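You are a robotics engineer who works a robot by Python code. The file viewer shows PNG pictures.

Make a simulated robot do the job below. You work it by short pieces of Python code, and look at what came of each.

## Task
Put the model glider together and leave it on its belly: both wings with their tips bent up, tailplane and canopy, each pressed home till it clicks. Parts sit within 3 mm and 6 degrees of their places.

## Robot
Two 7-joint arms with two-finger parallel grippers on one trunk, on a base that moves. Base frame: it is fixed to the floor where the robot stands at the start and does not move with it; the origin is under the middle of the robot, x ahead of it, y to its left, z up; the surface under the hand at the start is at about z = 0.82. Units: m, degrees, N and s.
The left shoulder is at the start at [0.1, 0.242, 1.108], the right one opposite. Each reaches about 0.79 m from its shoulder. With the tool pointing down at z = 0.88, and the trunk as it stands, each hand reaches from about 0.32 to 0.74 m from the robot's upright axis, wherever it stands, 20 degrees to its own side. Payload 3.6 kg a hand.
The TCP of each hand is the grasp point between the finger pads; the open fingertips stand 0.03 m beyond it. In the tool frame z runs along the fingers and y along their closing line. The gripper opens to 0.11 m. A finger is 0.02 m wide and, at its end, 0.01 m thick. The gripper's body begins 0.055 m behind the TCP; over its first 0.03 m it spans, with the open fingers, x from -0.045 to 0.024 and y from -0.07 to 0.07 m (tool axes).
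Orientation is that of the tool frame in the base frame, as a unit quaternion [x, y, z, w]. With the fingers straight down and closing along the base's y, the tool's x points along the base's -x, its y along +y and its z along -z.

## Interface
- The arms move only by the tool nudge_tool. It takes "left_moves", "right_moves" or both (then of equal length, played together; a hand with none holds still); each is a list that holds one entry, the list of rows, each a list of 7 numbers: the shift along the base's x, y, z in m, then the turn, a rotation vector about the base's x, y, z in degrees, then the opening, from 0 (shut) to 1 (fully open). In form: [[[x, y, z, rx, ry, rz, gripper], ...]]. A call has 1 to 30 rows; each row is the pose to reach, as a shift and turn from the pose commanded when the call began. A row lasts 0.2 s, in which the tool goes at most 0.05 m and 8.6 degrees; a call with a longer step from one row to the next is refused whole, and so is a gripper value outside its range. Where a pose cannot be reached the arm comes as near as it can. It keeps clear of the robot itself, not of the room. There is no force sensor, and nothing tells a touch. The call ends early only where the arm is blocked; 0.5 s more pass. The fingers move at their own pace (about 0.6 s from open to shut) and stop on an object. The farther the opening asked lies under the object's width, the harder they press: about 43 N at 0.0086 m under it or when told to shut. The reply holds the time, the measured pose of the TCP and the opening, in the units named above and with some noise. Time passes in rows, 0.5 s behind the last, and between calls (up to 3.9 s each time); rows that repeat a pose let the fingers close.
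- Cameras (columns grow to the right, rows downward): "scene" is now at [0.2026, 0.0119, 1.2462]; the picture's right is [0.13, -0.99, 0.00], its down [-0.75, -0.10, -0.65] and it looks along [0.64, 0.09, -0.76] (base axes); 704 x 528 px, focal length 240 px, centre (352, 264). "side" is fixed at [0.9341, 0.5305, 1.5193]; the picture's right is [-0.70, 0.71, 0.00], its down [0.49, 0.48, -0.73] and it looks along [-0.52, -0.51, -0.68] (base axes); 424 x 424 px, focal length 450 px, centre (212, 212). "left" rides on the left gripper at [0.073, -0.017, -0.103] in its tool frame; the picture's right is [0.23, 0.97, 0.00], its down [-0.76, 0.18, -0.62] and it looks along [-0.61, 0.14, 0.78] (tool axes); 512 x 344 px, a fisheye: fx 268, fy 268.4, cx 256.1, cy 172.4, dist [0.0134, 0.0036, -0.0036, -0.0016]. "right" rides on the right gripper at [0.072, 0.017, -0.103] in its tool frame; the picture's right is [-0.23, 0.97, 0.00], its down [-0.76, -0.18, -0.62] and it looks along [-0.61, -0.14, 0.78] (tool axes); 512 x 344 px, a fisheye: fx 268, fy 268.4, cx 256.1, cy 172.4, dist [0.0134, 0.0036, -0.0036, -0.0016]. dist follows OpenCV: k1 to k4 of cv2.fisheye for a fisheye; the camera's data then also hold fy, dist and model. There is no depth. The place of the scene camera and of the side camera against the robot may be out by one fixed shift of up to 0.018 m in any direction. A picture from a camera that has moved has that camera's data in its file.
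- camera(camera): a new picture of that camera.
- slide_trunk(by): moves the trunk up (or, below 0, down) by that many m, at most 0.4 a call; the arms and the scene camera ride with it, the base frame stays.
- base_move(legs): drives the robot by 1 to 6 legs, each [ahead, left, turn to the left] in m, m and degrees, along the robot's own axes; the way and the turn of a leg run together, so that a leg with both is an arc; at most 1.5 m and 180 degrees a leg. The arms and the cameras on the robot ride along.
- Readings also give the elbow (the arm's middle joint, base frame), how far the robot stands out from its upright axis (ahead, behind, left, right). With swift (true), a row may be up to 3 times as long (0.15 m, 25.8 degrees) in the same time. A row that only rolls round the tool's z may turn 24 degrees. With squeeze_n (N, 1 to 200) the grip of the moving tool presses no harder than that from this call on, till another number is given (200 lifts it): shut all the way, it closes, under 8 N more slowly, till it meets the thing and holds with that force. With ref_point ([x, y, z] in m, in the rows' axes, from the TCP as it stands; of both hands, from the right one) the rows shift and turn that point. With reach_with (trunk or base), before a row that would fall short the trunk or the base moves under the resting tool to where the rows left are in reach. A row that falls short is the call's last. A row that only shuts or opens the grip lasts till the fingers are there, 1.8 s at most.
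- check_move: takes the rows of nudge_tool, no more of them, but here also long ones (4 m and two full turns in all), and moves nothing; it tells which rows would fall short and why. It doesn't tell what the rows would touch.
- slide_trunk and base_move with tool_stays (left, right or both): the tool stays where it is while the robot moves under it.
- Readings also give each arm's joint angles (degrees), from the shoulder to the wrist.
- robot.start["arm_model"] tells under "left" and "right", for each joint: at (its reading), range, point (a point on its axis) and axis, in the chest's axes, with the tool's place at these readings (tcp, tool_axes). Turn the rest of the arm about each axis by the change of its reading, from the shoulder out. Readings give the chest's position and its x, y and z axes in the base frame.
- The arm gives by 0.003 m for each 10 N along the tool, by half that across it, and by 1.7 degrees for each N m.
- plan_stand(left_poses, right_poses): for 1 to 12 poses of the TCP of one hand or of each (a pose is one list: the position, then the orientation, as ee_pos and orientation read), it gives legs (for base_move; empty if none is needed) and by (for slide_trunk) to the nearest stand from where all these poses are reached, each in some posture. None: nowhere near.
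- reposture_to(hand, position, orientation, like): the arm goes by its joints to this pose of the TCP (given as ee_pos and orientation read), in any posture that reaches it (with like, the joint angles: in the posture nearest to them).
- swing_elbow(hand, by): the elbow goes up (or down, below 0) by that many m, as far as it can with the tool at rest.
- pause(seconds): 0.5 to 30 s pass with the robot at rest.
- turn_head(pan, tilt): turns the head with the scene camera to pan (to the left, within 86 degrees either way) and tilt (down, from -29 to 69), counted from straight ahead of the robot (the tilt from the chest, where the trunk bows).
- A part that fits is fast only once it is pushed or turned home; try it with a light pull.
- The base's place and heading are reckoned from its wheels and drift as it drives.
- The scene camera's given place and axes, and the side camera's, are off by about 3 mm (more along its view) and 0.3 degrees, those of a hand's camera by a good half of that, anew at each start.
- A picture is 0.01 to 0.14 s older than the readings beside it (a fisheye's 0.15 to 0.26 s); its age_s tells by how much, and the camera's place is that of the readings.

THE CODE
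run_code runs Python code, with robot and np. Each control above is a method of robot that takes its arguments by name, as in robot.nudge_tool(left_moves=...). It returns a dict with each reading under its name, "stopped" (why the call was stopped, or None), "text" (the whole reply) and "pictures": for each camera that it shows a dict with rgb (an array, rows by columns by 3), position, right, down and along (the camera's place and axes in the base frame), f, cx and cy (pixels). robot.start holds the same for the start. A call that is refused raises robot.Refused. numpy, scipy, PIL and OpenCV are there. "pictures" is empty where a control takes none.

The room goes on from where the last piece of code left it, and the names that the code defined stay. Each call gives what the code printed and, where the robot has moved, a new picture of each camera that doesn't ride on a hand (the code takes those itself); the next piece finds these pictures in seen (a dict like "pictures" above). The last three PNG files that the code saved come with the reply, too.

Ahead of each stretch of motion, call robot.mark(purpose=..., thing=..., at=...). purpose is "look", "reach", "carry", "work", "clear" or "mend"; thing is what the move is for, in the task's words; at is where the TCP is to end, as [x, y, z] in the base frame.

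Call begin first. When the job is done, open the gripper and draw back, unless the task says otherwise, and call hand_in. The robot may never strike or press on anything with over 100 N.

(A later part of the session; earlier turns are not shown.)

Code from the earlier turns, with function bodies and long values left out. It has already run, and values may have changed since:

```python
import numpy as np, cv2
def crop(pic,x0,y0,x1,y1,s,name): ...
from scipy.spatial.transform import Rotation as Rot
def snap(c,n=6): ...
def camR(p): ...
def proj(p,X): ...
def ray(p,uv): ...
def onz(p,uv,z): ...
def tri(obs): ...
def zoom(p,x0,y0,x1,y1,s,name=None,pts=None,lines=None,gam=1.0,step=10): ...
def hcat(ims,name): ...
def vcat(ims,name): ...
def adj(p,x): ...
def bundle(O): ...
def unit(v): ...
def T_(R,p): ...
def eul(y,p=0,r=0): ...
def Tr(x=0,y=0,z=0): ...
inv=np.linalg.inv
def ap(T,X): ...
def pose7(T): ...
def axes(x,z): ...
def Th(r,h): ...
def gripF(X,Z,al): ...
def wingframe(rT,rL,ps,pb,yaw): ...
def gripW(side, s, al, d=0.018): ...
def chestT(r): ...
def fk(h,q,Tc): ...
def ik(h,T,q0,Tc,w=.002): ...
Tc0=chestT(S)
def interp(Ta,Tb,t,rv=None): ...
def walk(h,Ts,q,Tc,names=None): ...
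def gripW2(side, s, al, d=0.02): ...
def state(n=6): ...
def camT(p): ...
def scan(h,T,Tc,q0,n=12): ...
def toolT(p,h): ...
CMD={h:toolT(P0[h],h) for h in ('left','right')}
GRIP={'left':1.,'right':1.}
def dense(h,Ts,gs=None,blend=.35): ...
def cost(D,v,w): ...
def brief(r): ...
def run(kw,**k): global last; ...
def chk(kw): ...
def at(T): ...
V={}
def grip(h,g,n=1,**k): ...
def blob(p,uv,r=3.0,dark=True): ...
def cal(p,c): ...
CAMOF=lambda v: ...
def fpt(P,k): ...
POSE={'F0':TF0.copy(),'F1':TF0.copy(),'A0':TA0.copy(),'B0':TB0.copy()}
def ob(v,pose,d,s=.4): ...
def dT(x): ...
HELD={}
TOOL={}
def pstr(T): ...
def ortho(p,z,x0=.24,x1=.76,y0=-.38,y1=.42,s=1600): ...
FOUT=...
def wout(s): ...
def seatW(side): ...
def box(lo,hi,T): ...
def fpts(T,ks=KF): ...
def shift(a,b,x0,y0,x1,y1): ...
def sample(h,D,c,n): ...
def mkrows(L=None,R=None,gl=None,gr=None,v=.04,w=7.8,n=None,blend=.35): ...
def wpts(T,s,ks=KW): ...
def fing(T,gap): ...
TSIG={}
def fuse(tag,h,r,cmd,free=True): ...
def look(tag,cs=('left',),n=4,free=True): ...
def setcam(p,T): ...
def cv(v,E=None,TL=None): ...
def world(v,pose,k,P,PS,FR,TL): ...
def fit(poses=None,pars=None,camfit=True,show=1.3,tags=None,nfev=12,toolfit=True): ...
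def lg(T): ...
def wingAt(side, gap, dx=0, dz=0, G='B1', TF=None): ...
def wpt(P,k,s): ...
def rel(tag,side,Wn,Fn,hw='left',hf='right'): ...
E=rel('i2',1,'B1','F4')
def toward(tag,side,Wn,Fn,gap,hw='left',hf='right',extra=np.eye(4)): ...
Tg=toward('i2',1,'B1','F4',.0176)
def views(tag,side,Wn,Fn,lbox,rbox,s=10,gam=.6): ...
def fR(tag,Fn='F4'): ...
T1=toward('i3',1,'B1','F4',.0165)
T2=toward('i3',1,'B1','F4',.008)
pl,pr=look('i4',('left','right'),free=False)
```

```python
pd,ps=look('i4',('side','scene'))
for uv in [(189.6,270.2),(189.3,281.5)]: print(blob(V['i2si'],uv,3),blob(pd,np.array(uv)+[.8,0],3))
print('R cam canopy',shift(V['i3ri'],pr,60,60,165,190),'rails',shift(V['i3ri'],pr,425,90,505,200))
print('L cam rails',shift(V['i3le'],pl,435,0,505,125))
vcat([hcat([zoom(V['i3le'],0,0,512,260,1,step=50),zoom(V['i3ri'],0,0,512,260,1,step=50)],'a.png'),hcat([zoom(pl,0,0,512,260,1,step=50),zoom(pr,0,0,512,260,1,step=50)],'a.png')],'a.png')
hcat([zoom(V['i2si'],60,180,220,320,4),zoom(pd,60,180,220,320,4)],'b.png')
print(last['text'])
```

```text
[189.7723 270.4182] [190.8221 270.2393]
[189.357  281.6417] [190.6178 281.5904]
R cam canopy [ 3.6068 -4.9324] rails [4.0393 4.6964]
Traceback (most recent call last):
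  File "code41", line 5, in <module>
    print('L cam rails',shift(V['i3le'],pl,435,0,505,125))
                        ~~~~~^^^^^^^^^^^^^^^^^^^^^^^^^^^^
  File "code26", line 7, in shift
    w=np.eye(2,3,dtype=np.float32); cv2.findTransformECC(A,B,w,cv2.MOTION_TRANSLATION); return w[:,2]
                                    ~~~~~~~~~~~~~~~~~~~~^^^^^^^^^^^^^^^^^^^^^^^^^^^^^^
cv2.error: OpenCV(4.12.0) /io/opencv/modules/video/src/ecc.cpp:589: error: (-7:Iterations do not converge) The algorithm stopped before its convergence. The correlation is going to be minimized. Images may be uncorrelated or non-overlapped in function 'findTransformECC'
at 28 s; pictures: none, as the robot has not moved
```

```python
vcat([hcat([zoom(V['i3le'],0,0,512,260,1,step=50),zoom(V['i3ri'],0,0,512,260,1,step=50)],'a.png'),hcat([zoom(pl,0,0,512,260,1,step=50),zoom(pr,0,0,512,260,1,step=50)],'a.png')],'a.png')
hcat([zoom(V['i2si'],60,180,220,320,4),zoom(pd,60,180,220,320,4)],'b.png')
print(last['text'])
for uv in [(194,197),(193.5,208)]: print(blob(V['i2si'],uv,2.5),blob(pd,np.array(uv),2.5))
print(pl['age_s'],pr['age_s'],pd['age_s'])
```

```text
time_s: 28.0
left_ee_pos: [0.5538, 0.0224, 0.8792]
left_orientation: [0.915, -0.382, -0.117, -0.057]
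left_finger_gap: 0.0828
left_joint angles: [94.8, 0.4, -85.0, 58.8, 131.9, -132.5, -118.2]
left_elbow: [0.4058, 0.2138, 1.0683]
right_ee_pos: [0.4539, -0.0044, 0.8645]
right_orientation: [0.89, 0.371, 0.244, -0.102]
right_finger_gap: 0.0396
right_joint angles: [93.9, 27.8, -97.1, 122.4, -150.2, 78.0, 34.7]
right_elbow: [0.3883, -0.3615, 1.0608]
left joints allow a turn about the tool's z of: [70.0, -320.0]
trunk travel left (down, up): [-0.225, 0.538]
robot x, y, heading: [-0.0036, -0.0003, -0.1]
stands out: [0.661, 0.279, 0.296, 0.423]
chest position: [0.0801, -0.0011, 1.1132]
chest axes: [[0.9751, 0.0, -0.222], [0.0, 1.0, 0.0], [0.222, 0.0, 0.9751]]
head pan, tilt: [7.6, 49.4]
[194.0488 197.0057] [194.2442 197.1154]
[193.5666 207.7781] [193.9301 207.908 ]
0.214 0.187 0.025
at 28 s; pictures: a.png, b.png
```

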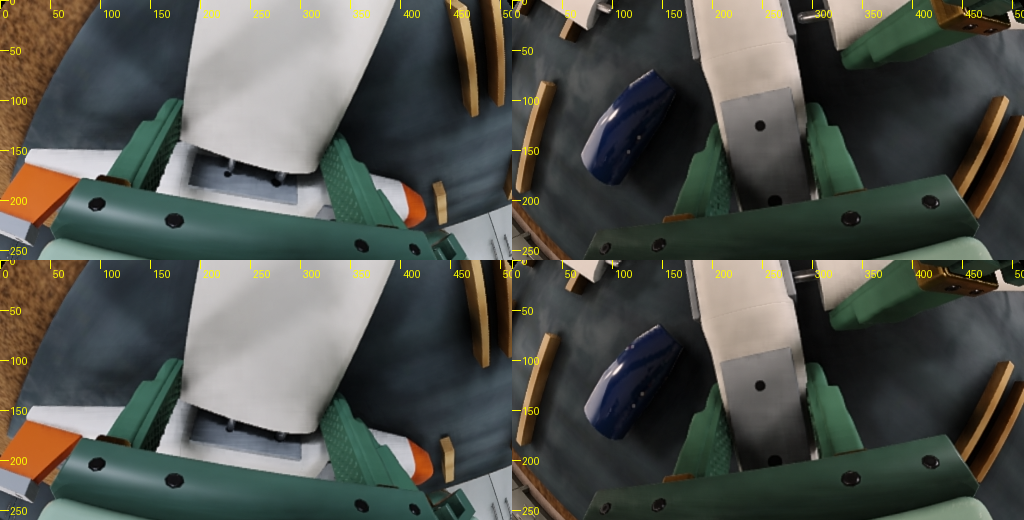

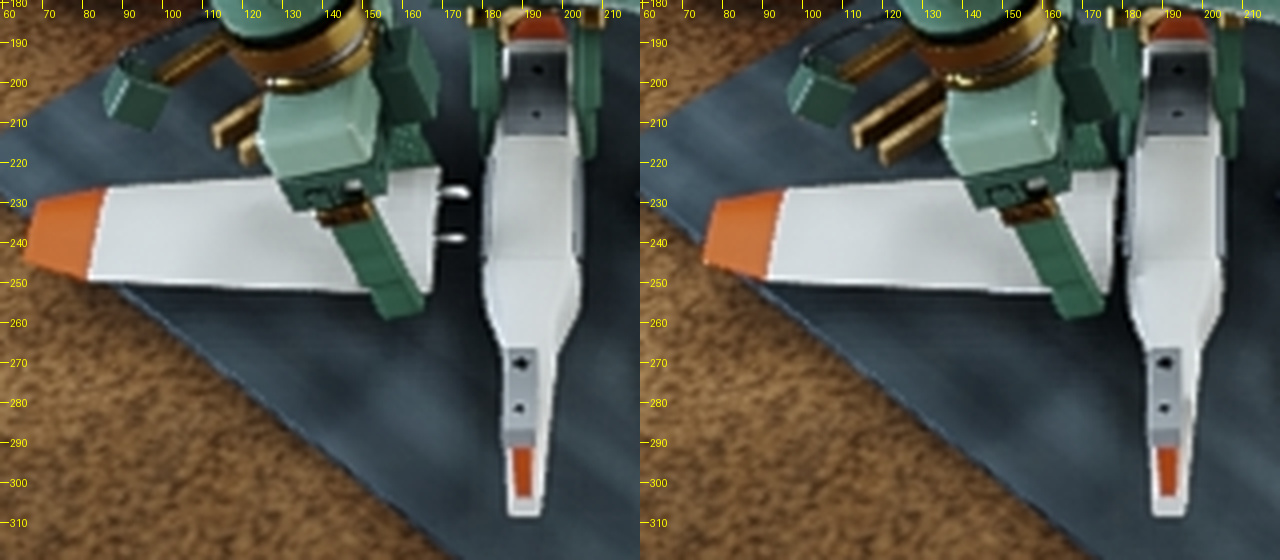

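```python
BASE_L=toward('i3',1,'B1','F4',0.)@np.eye(4)
BASE_L=toward('i3',1,'B1','F4',0.) if False else None
dirB=-(TOOL[('i3','right')]@POSE['F4'])[:3,1]   # way in
L8=CMD['left'].copy(); R0=CMD['right'].copy()
def shiftT(T,d): T=T.copy(); T[:3,3]+=d; return T
def dwell(kw,k=1):
    return {h:[v[0]+[v[0][-1]]*k] for h,v in kw.items()}
r=run(dwell(mkrows(L=[shiftT(L8,dirB*.013)],v=.004),1))
pl,pr,pd=look('i5',('left','right','side'),free=False)
views('i5',1,'B1','F4',(175,135,320,215),(260,0,345,55),s=9)
print('R cam canopy',shift(V['i3ri'],pr,60,60,165,190),'rails',shift(V['i3ri'],pr,425,90,505,200),blob(pr,(247.5,125),7.5))
for uv in [(189.6,270.2),(189.3,281.5)]: print(blob(V['i2si'],uv,3),blob(pd,np.array(uv)+[1.5,0],3.2))
zoom(pd,60,180,220,320,6,'c.png')
```

```text
t 29.5 stopped None chest [0.0804, -0.0013, 1.1131] base [-0.0036, -0.0003, -0.1]
left [0.5462 0.0294 0.8805] err mm [ 1.9 -1.7  1.1] deg [-0.13 -0.13  0.8 ] gap 0.0828 q [94.9, 3.1, -85.5, 63.7, 132.6, -131.8, -115.6] elb [0.409, 0.2303, 1.0706]
right [ 0.4525 -0.003   0.8642] err mm [-1.7  1.2 -0.8] deg [-0.2   0.19  0.79] gap 0.0396 q [93.9, 27.7, -97.2, 122.6, -150.2, 78.0, 34.6] elb [0.3836, -0.3618, 1.0615]
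i5 left cam tool-cmd mm [ 1.8 -0.7  1.2] deg [-0.06 -0.1   0.57]
i5 right cam tool-cmd mm [-2.9  0.8  0.2] deg [-0.24  0.29  1.05]
R cam canopy [ 2.7263 -3.5722] rails [2.8796 2.5728] [247.6673 125.3284]
[189.7723 270.4182] [193.4354 270.0271]
[189.357  281.6417] [186.3485 281.4723]
at 30 s; pictures: scene, side, a.png, b.png, c.png
```

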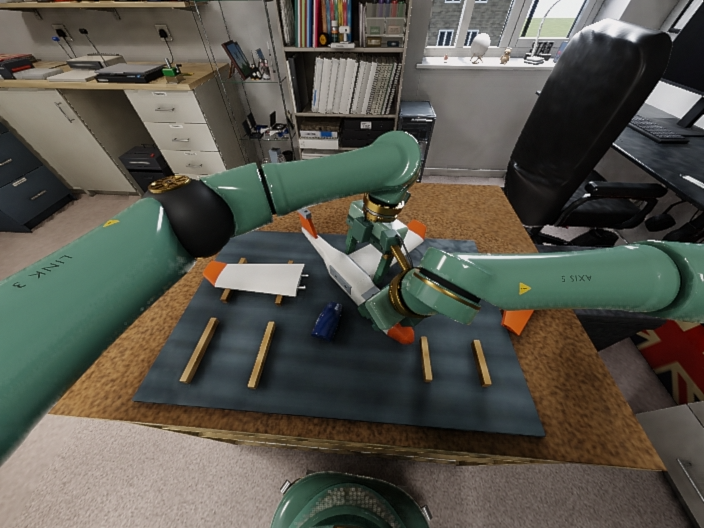

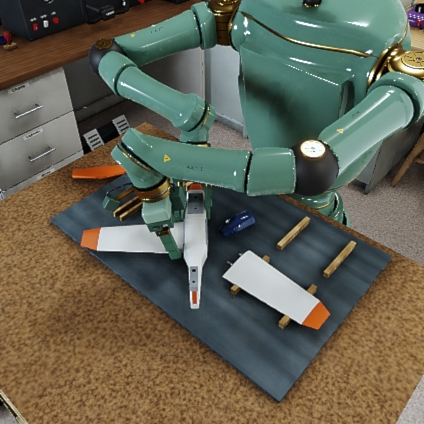

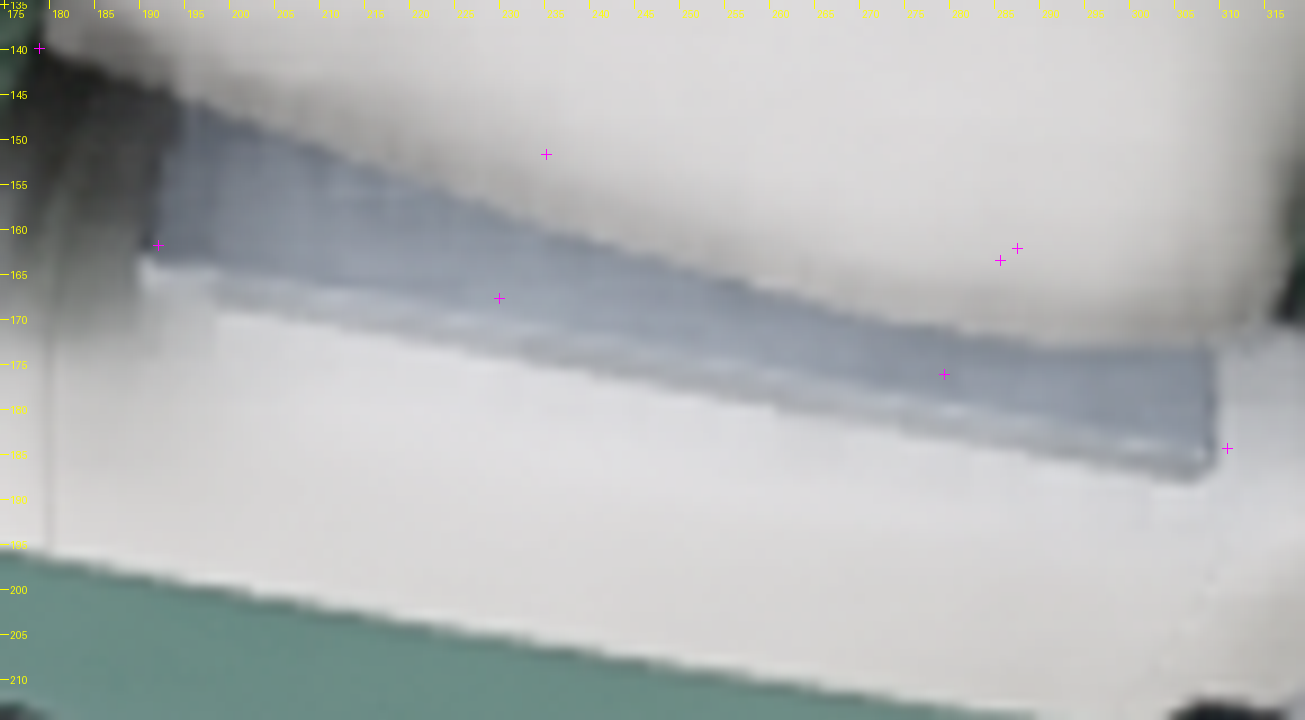

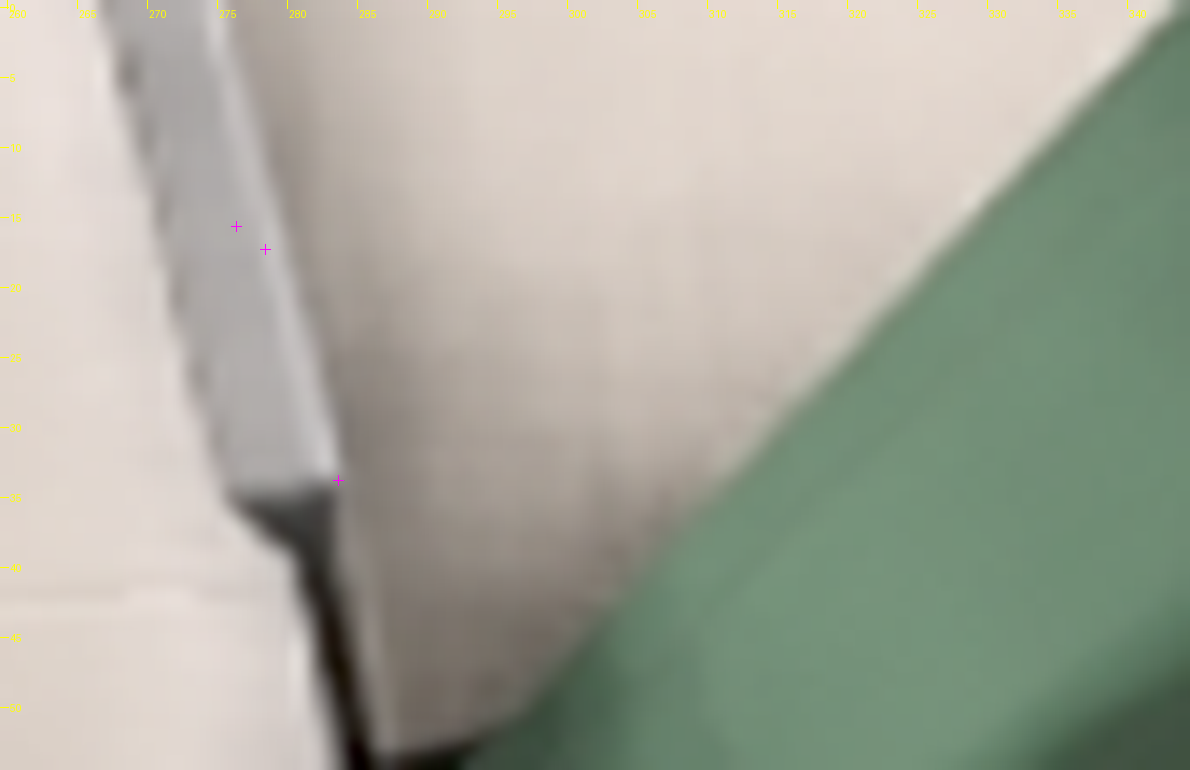

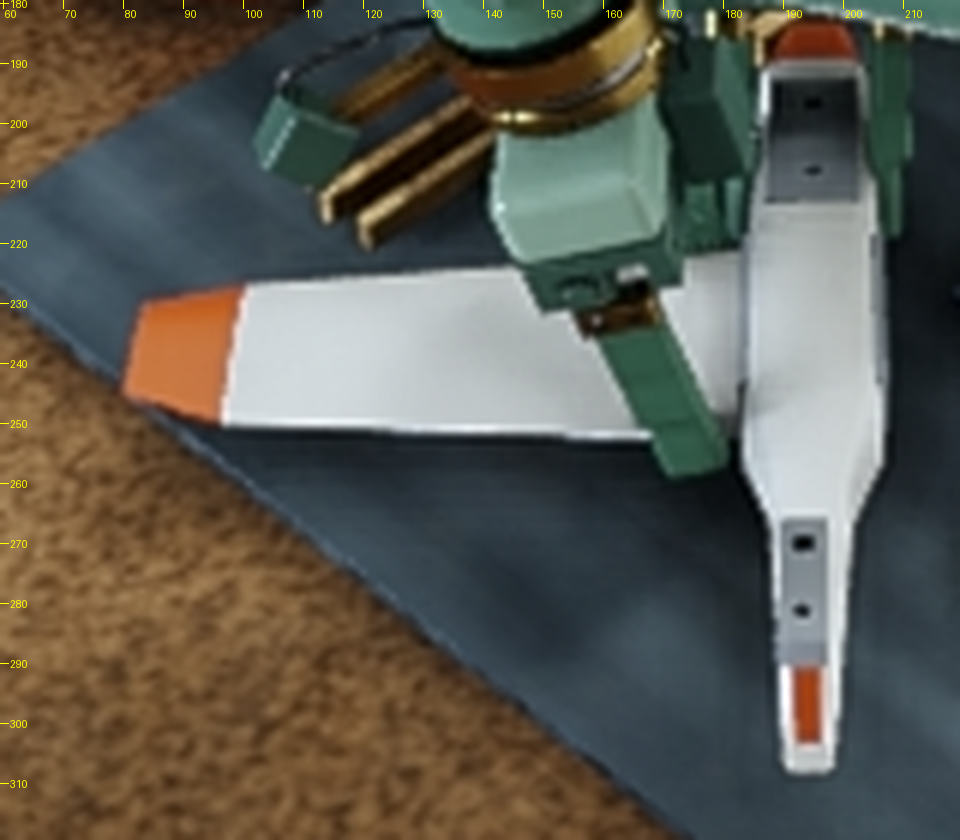

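```python
def line(h,base,d,amts):
    """rows along direction d, amounts counted from pose base"""
    return [[float(u) for u in np.r_[base[:3,3]+d*a-CMD[h][:3,3],Rot.from_matrix(base[:3,:3]@CMD[h][:3,:3].T).as_rotvec(degrees=True),GRIP[h]]] for a in amts]
L0=shiftT(L8,dirB*.008)   # commanded pose for no gap, no load
r=run({'left_moves':[line('left',L0,dirB,[.0068,.008,.008,.005,.001,-.002,-.0032,-.0035,-.0035])]})
pl,pr,pd=look('i6',('left','right','side'),free=False)
hcat([zoom(V['i5le'],175,135,320,215,5,gam=.6),zoom(pl,175,135,320,215,5,gam=.6)],'a.png')
hcat([zoom(V['i5ri'],260,0,320,60,10,gam=.6),zoom(pr,260,0,320,60,10,gam=.6)],'b.png')
print('R cam canopy',shift(V['i3ri'],pr,60,60,165,190),'rails',shift(V['i3ri'],pr,425,90,505,200),blob(pr,(247.5,125),7.5))
print(shift(V['i5le'],pl,185,150,315,195))
zoom(pd,60,180,220,320,6,'c.png')
```

```text
t 31.4 stopped None chest [0.0802, -0.001, 1.1132] base [-0.0036, -0.0003, -0.1]
left [0.5488 0.0268 0.8806] err mm [-1.5  1.8  1.2] deg [0.12 0.06 0.13] gap 0.0828 q [94.9, 1.8, -85.3, 61.5, 132.4, -132.4, -116.9] elb [0.4093, 0.2201, 1.0683]
right [ 0.4543 -0.0059  0.8634] err mm [ 0.1 -1.7 -1.6] deg [0.04 0.39 0.08] gap 0.0396 q [93.8, 27.9, -97.0, 122.3, -150.3, 78.1, 35.0] elb [0.3844, -0.3622, 1.0616]
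i6 left cam tool-cmd mm [-1.2  1.   0.4] deg [0.02 0.04 0.08]
i6 right cam tool-cmd mm [-0.1  1.3  0.3] deg [0.   0.42 0.12]
R cam canopy [0.6984 0.0778] rails [0.8099 0.6338] [247.6949 125.3487]
[0.2044 0.0836]
at 31 s; pictures: scene, side, a.png, b.png, c.png
```

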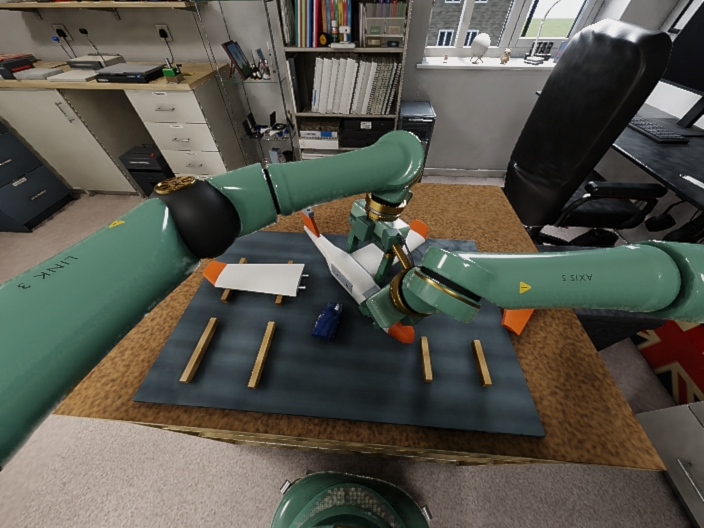

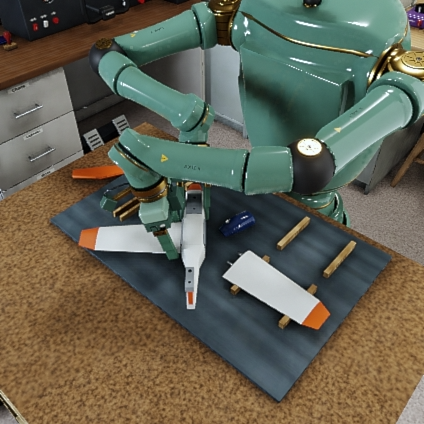

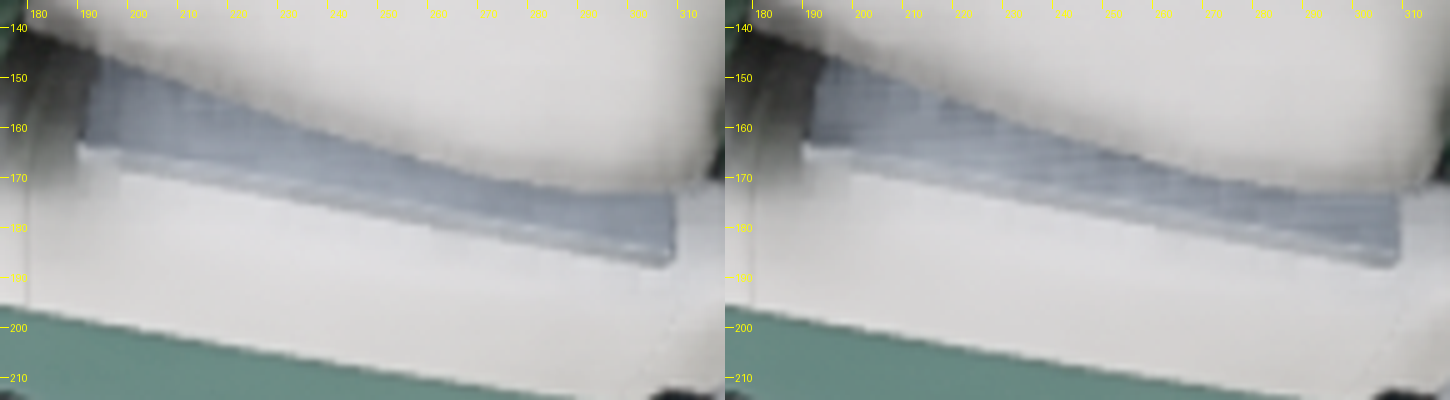

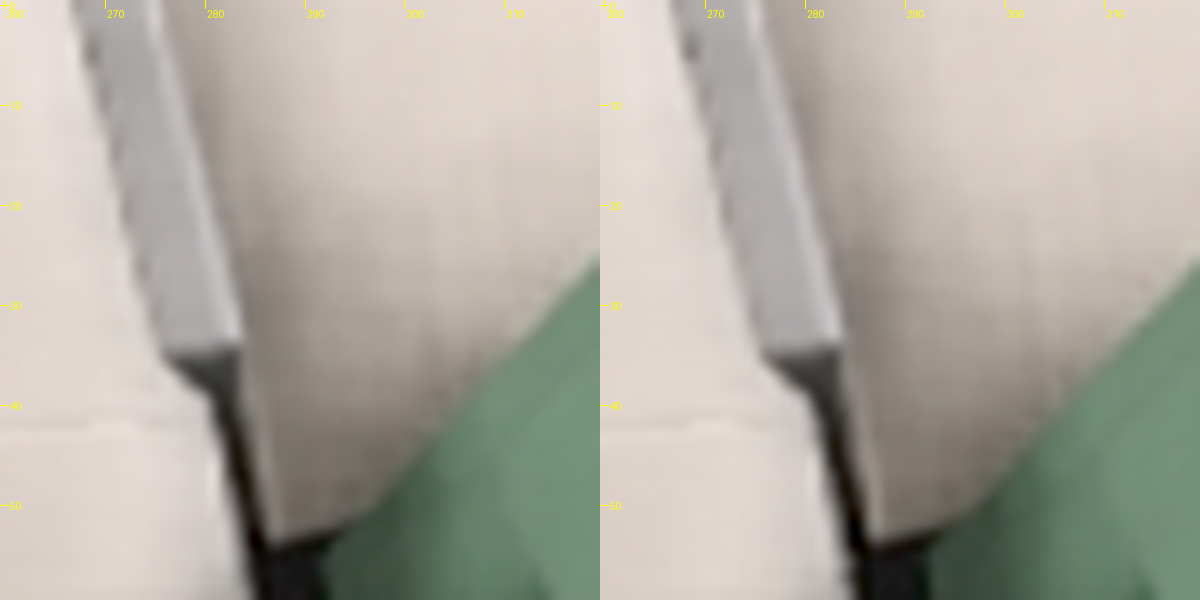

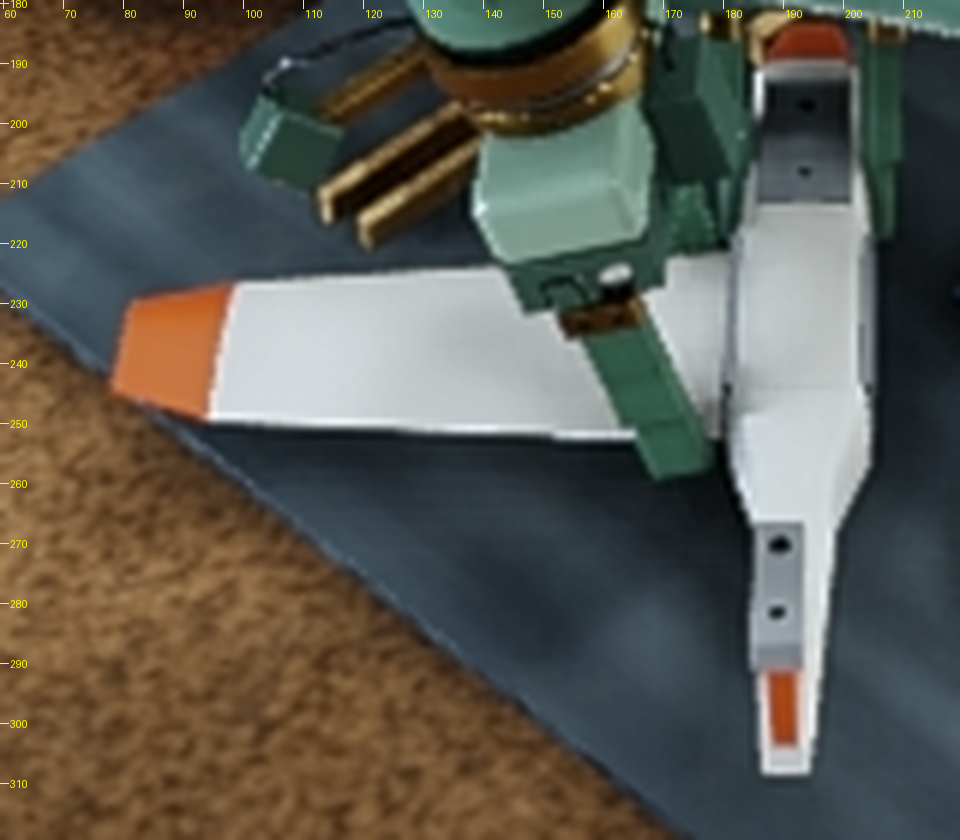

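```python
r=run({'left_moves':[line('left',L0,dirB,[-.005,-.006,-.006])]})
pl,pr,pd=look('i7',('left','right','side'),free=False)
hcat([zoom(V['i5ri'],260,0,320,60,10,gam=.6),zoom(pr,260,0,320,60,10,gam=.6)],'b.png')
print('R cam canopy',shift(V['i3ri'],pr,60,60,165,190),'rails',shift(V['i3ri'],pr,425,90,505,200),blob(pr,(247.5,125),7.5))
print('joint shift',shift(V['i5le'],pl,185,150,315,195),'tail',blob(pd,(188.5,270.3),3))
```

```text
t 32.1 stopped None chest [0.0801, -0.001, 1.1132] base [-0.0036, -0.0003, -0.1]
left [0.5502 0.0243 0.8791] err mm [-1.8  1.  -0.3] deg [-0.01  0.12 -0.07] gap 0.0828 q [94.9, 1.2, -85.2, 60.5, 132.4, -132.7, -117.5] elb [0.4106, 0.2188, 1.0676]
right [ 0.4538 -0.0067  0.8644] err mm [-0.4 -2.5 -0.6] deg [-0.02  0.28 -0.44] gap 0.0396 q [93.8, 28.0, -97.1, 122.3, -150.5, 78.3, 35.2] elb [0.3844, -0.3622, 1.0616]
i7 left cam tool-cmd mm [-2.3  1.3 -0.6] deg [ 0.13  0.14 -0.39]
i7 right cam tool-cmd mm [ 1.  -0.2  0.4] deg [-0.06  0.32 -0.28]
R cam canopy [-0.6016  1.3205] rails [-0.5852 -0.7087] [247.7064 125.3684]
joint shift [0.3058 0.1633] tail [187.7314 270.3448]
at 32 s; pictures: scene, side, b.png
```

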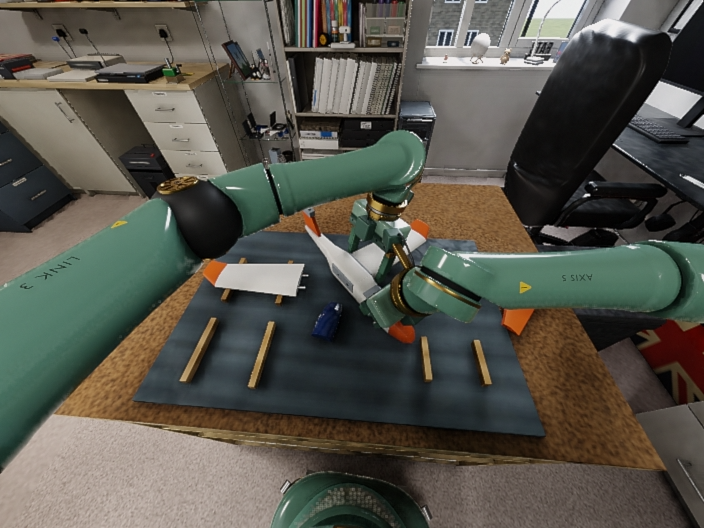

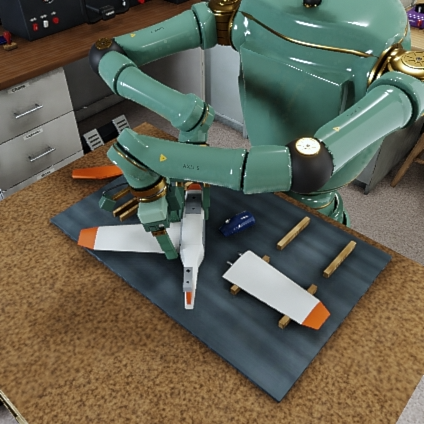

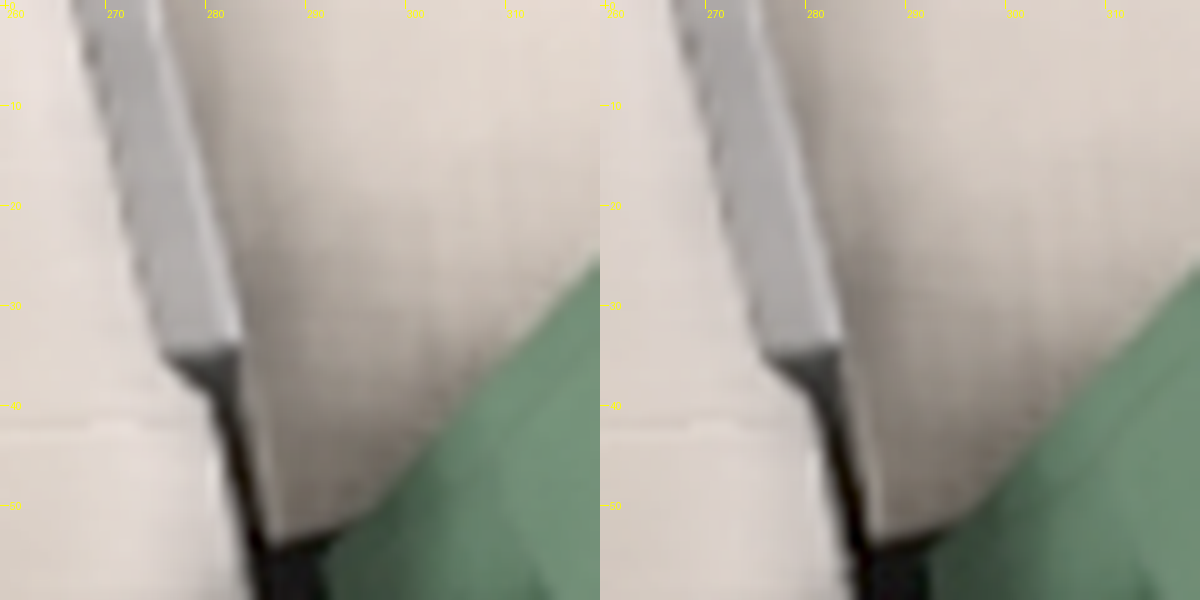

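```python
print(blob(V['i7si'],(187.7,270.3),3))
TFc=CMD['right']@POSE['F4']; print('F by cmd',pstr(TFc))
def TFto(yaw,x,y): return T_(eul(yaw+135.13)@TFc[:3,:3],[x,y,TFc[2,3]])
TF2=TFto(159,.433,-.006)
TA0=T_(eul(183.25),POSE['A0'][:3,3]); GA=gripW2(-1,.016,15,.019+.002); TLA=TA0@GA; print(pstr(TLA))
Rw=[Tr(0,0,.008)@TFc,Tr(0,0,.008)@TF2,TF2]; Rw=[T@inv(POSE['F4']) for T in Rw]
im,d,f=ortho(cv('0sc'),.842)
for t_ in np.linspace(0,1,5):
    T=interp(Rw[0],Rw[1],t_)@POSE['F4']; col=(255,0,255) if t_==1 else (0,200,0)
    d.line([f(x) for x in ap(T,FOUT)],fill=col); d.line([f(x) for x in ap(T@seatW(1),wout(1))],fill=col)
    for s_ in (1,-1): d.line([f(x) for x in ap(T,np.array([[-.01,.02,0],[.015,.02,0],[.015,.035,0],[-.01,.035,0],[-.01,.02,0]])*[1,s_,1])],fill=col)
d.line([f(x) for x in ap(TF2@seatW(-1),wout(-1))],fill=(255,0,255))
for g_ in (0,.025): d.line([f(x) for x in ap(TF2@seatW(-1),[[.036,-.004-g_,0],[.05,-.004-g_,0],[.05,-.028-g_,0],[.036,-.028-g_,0],[.036,-.004-g_,0]])],fill=(255,255,0))
im.save('a.png')
chk(mkrows(R=Rw))
q=walk('right',Rw,np.array(last['right_joint angles']),Tc0)
```

```text
[187.7314 270.3448]
F by cmd [464.9   6.5 868.4] ypr [-135.31    0.19   -0.01]
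[497.5 181.1 866.9] ypr [ 93.25  15.   180.  ]
rows 11 | every row is in reach
right 0 [  95.   28.  -96.  123. -149.   79.   35.] err 0.0/0.0 elb [ 0.38 -0.36  1.06] wr [ 0.38 -0.07  1.04]
right 1 [ 102.    4. -103.  117. -163.  125.   91.] err 0.0/0.0 elb [ 0.41 -0.24  1.1 ] wr [0.33 0.03 1.04]
right 2 [ 101.    4. -104.  116. -163.  124.   91.] err 0.0/0.0 elb [ 0.41 -0.24  1.09] wr [0.33 0.03 1.03]
at 32 s; pictures: scene, side, a.png
```

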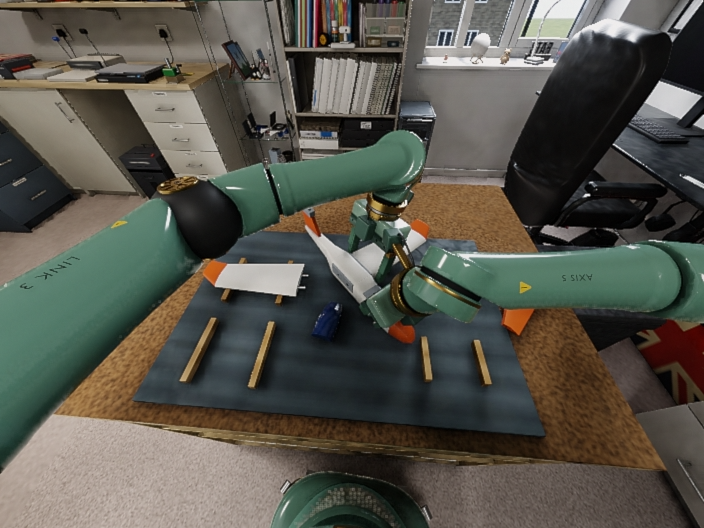

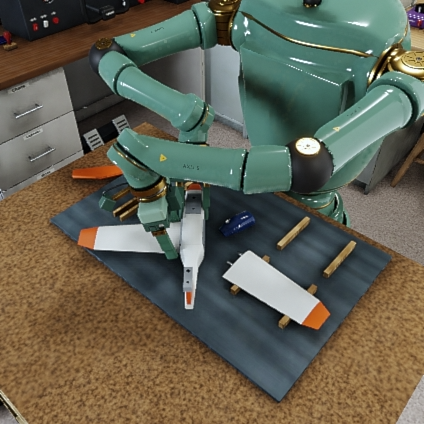

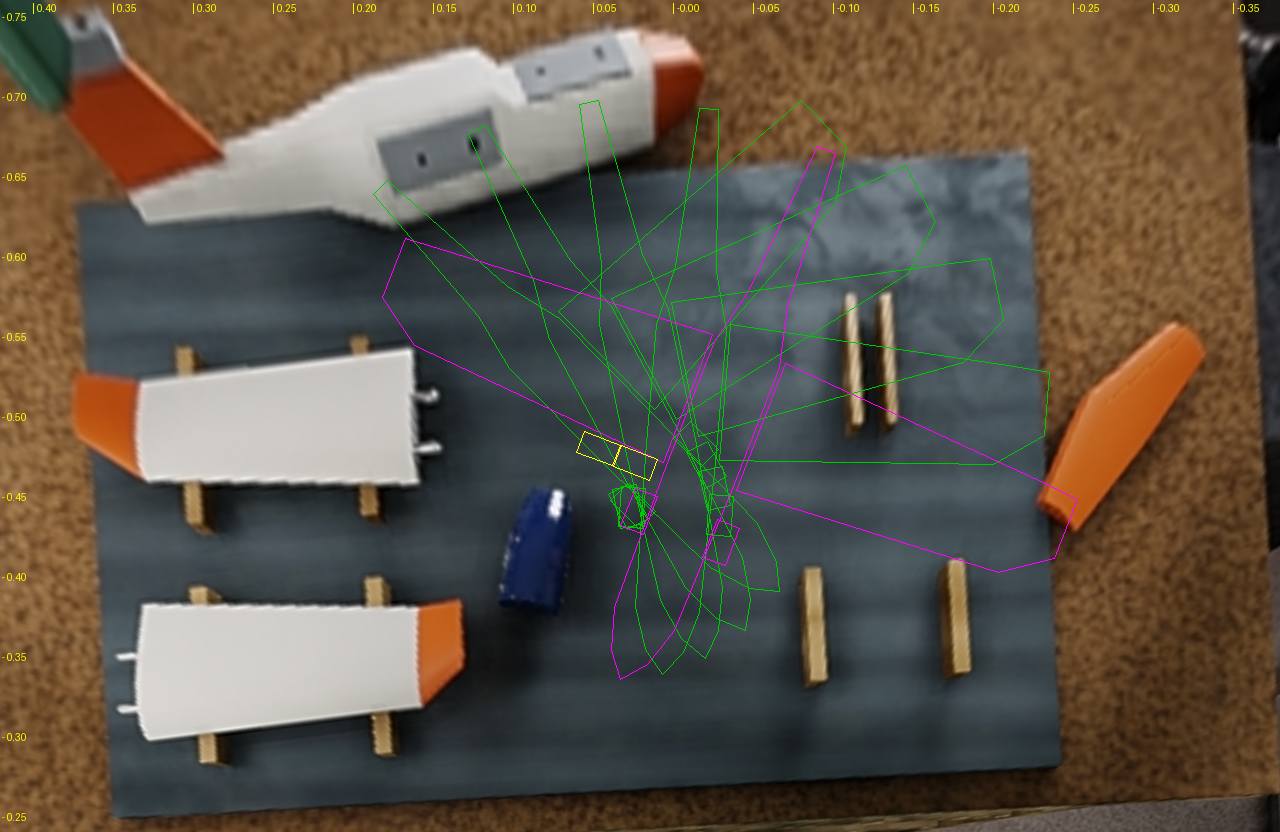

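```python
Lrel=shiftT(L0,-dirB*.002)
robot.mark(purpose='clear',thing='left wing',at=at(Lrel@Tr(0,0,-.055)))
r=run({'left_moves':[[line('left',L0,dirB,[-.002])[0],line('left',L0,dirB,[-.002])[0][:6]+[.86]]]})
print(last['left_finger_gap'])
up=CMD['left']@Tr(0,0,-.06); preA=Tr(0,0,.04)@TLA
mid=interp(up,preA,.5); mid[:3,3]=[.555,.11,.965]
kw=mkrows(L=[up,mid,preA],gl=[.86,1,1],blend=[(.25,.3),(.5,.5)]); n=len(kw['left_moves'][0])
kr=mkrows(R=Rw,n=n-5,blend=[(.5,.12),(.12,.5)])['right_moves'][0]
kw['right_moves']=[[[0,0,0,0,0,0,0]]*5+kr]
c=chk(kw)
if 'every row is in reach' in c['text'] and last['left_finger_gap']>.09:
    robot.mark(purpose='reach',thing='right wing; the other hand turns the fuselage for it',at=at(TLA))
    r=run(kw)
    pl,pr,ps,pd=look('j1',('left','right','scene','side'))
    zoom(cv('j1le'),190,30,370,160,7,'a.png',pts=wpts(POSE['A0'],-1,['cs','cb','rT','rL']),lines=fing(TLA,.11))
    zoom(cv('j1ri'),0,0,512,230,2,'b.png',pts=fpts(TOOL[('j1','right')]@POSE['F4']),step=20)
    print(blob(pr,(247.5,125),7.5))
```

```text
t 32.8 stopped None chest [0.0805, -0.0012, 1.1131] base [-0.0036, -0.0003, -0.1]
left [0.5475 0.0273 0.879 ] err mm [-1.7  1.2 -0.4] deg [-0.01  0.12 -0.07] gap 0.0947 q [94.8, 1.9, -85.3, 61.8, 132.5, -132.5, -117.0] elb [0.4097, 0.2233, 1.0686]
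right [ 0.4534 -0.0043  0.8651] err mm [-0.8 -0.1  0.1] deg [-0.19  0.29  0.12] gap 0.0396 q [94.0, 27.8, -97.2, 122.4, -150.3, 78.3, 34.9] elb [0.3813, -0.3629, 1.0589]
0.0947
rows 22 | every row is in reach
t 37.7 stopped None chest [0.0805, 0.0005, 1.1126] base [-0.0036, -0.0003, -0.1]
left [0.4964 0.1822 0.9067] err mm [-1.1  1.1 -0.2] deg [ 0.05 -0.04  0.19] gap 0.1086 q [111.1, 49.6, -103.6, 109.6, 122.9, -80.6, -6.3] elb [0.3207, 0.4626, 1.1319]
right [0.4186 0.0006 0.865 ] err mm [-0.2  1.2 -0. ] deg [ 0.18  0.07 -0.01] gap 0.0396 q [111.8, 0.5, -112.3, 116.6, -147.9, 108.5, 105.4] elb [0.4118, -0.2163, 1.1447]
j1 left cam tool-cmd mm [-0.5 -0.3 -0.3] deg [ 0.01 -0.09 -0.09]
j1 right cam tool-cmd mm [-1.   2.4  0.1] deg [0.23 0.07 0.2 ]
[247.7327 125.3503]
at 38 s; pictures: scene, side, a.png, b.png
```

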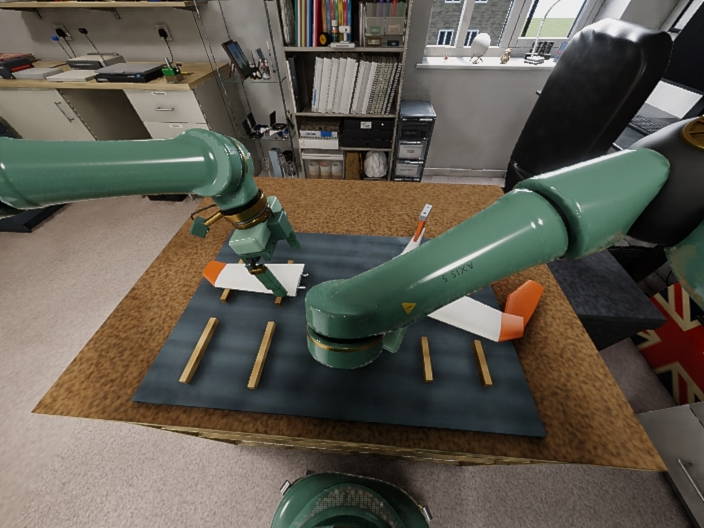

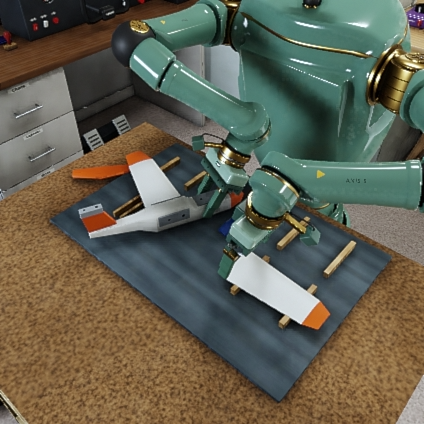

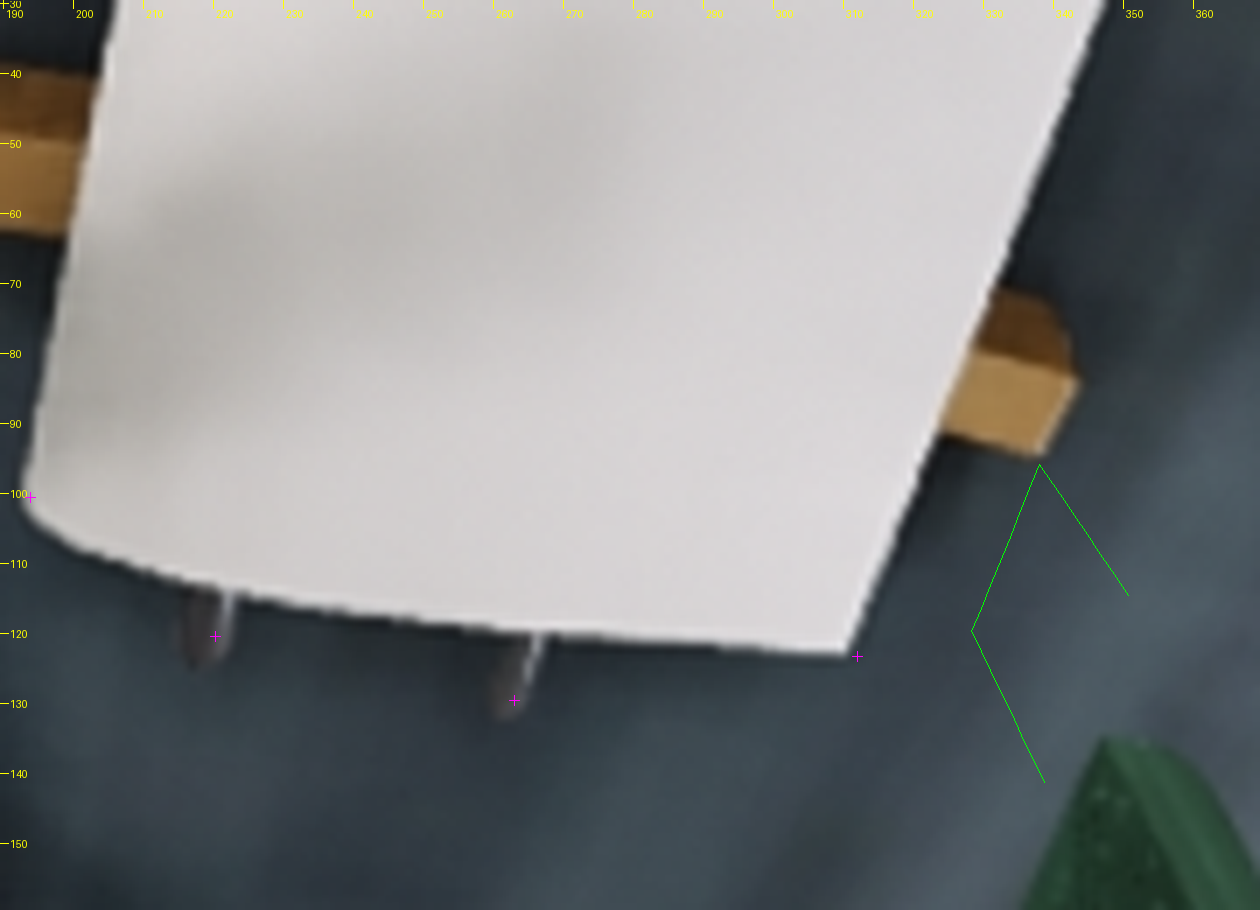

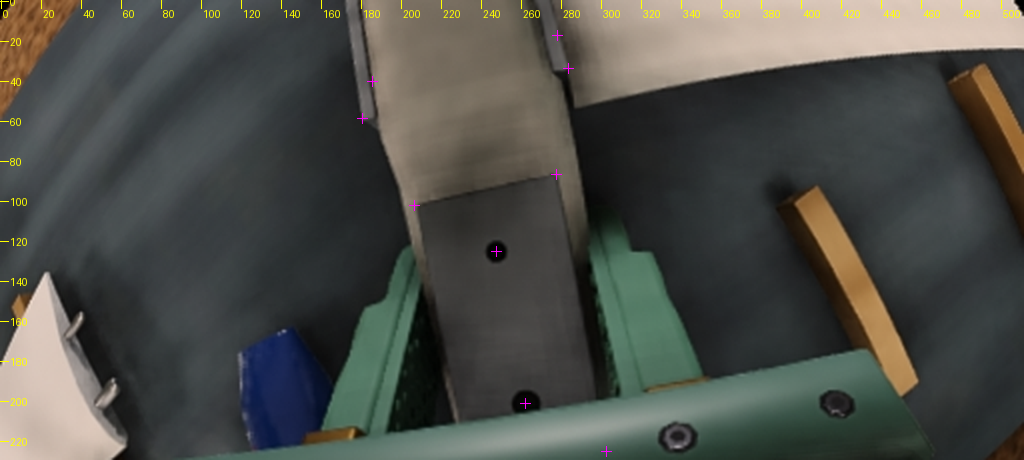

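```python
ob('j1le','A0',{'cb':(218.7,120.8),'cs':(261.9,129.6),'rT':(310.5,122.9)},.45)
fR('j1')
TLA=Tr(-.0005,0,0)@TLA
r=run(mkrows(L=[TLA],v=.016))
r=grip('left',0,squeeze_n=200)
pl,pr=look('j2',('left','right'))
POSE['A1']=inv(TOOL[('j2','left')])@POSE['A0']; HELD['A1']='left'
W=TOOL[('j2','left')]@POSE['A1']
zoom(cv('j2le'),155,120,325,190,8,'a.png',pts=wpts(W,-1,['cs','cb','rT','rL']),gam=.6,step=5)
hcat([zoom(cv('j1ri'),0,130,75,230,9,pts=wpts(POSE['A0'],-1,['cs','cb','qs','qb','rT','rL']),gam=.7,step=5),zoom(cv('j2ri'),0,130,75,230,9,gam=.7,step=5)],'b.png')
```

```text
t 39.2 stopped None chest [0.0804, 0.0005, 1.113] base [-0.0036, -0.0003, -0.1]
left [0.497  0.1807 0.8656] err mm [-0.  -0.4 -1.3] deg [ 0.05 -0.06  0.03] gap 0.1086 q [106.8, 48.7, -105.8, 108.5, 117.0, -75.3, -8.5] elb [0.327, 0.4574, 1.1181]
right [0.4184 0.0004 0.8648] err mm [-0.4  1.  -0.2] deg [ 0.18  0.07 -0.01] gap 0.0396 q [111.7, 0.5, -112.4, 116.6, -148.0, 108.5, 105.5] elb [0.4118, -0.2163, 1.1447]
t 40.4 stopped None chest [0.0804, 0.0004, 1.113] base [-0.0036, -0.0003, -0.1]
left [0.4965 0.1808 0.866 ] err mm [-0.5 -0.3 -0.9] deg [-0.03  0.02  0.02] gap 0.0823 q [106.9, 48.8, -105.7, 108.6, 117.1, -75.4, -8.5] elb [0.3255, 0.4586, 1.1157]
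right [0.4183 0.0004 0.8648] err mm [-0.5  1.  -0.2] deg [0.15 0.07 0.1 ] gap 0.0396 q [111.7, 0.5, -112.4, 116.6, -147.9, 108.5, 105.4] elb [0.4118, -0.2163, 1.1447]
j2 left cam tool-cmd mm [-1.8  0.1  0.3] deg [-0.06  0.05 -0.19]
j2 right cam tool-cmd mm [-1.2  2.2 -0.1] deg [0.24 0.09 0.22]
at 40 s; pictures: scene, side, a.png, b.png
```

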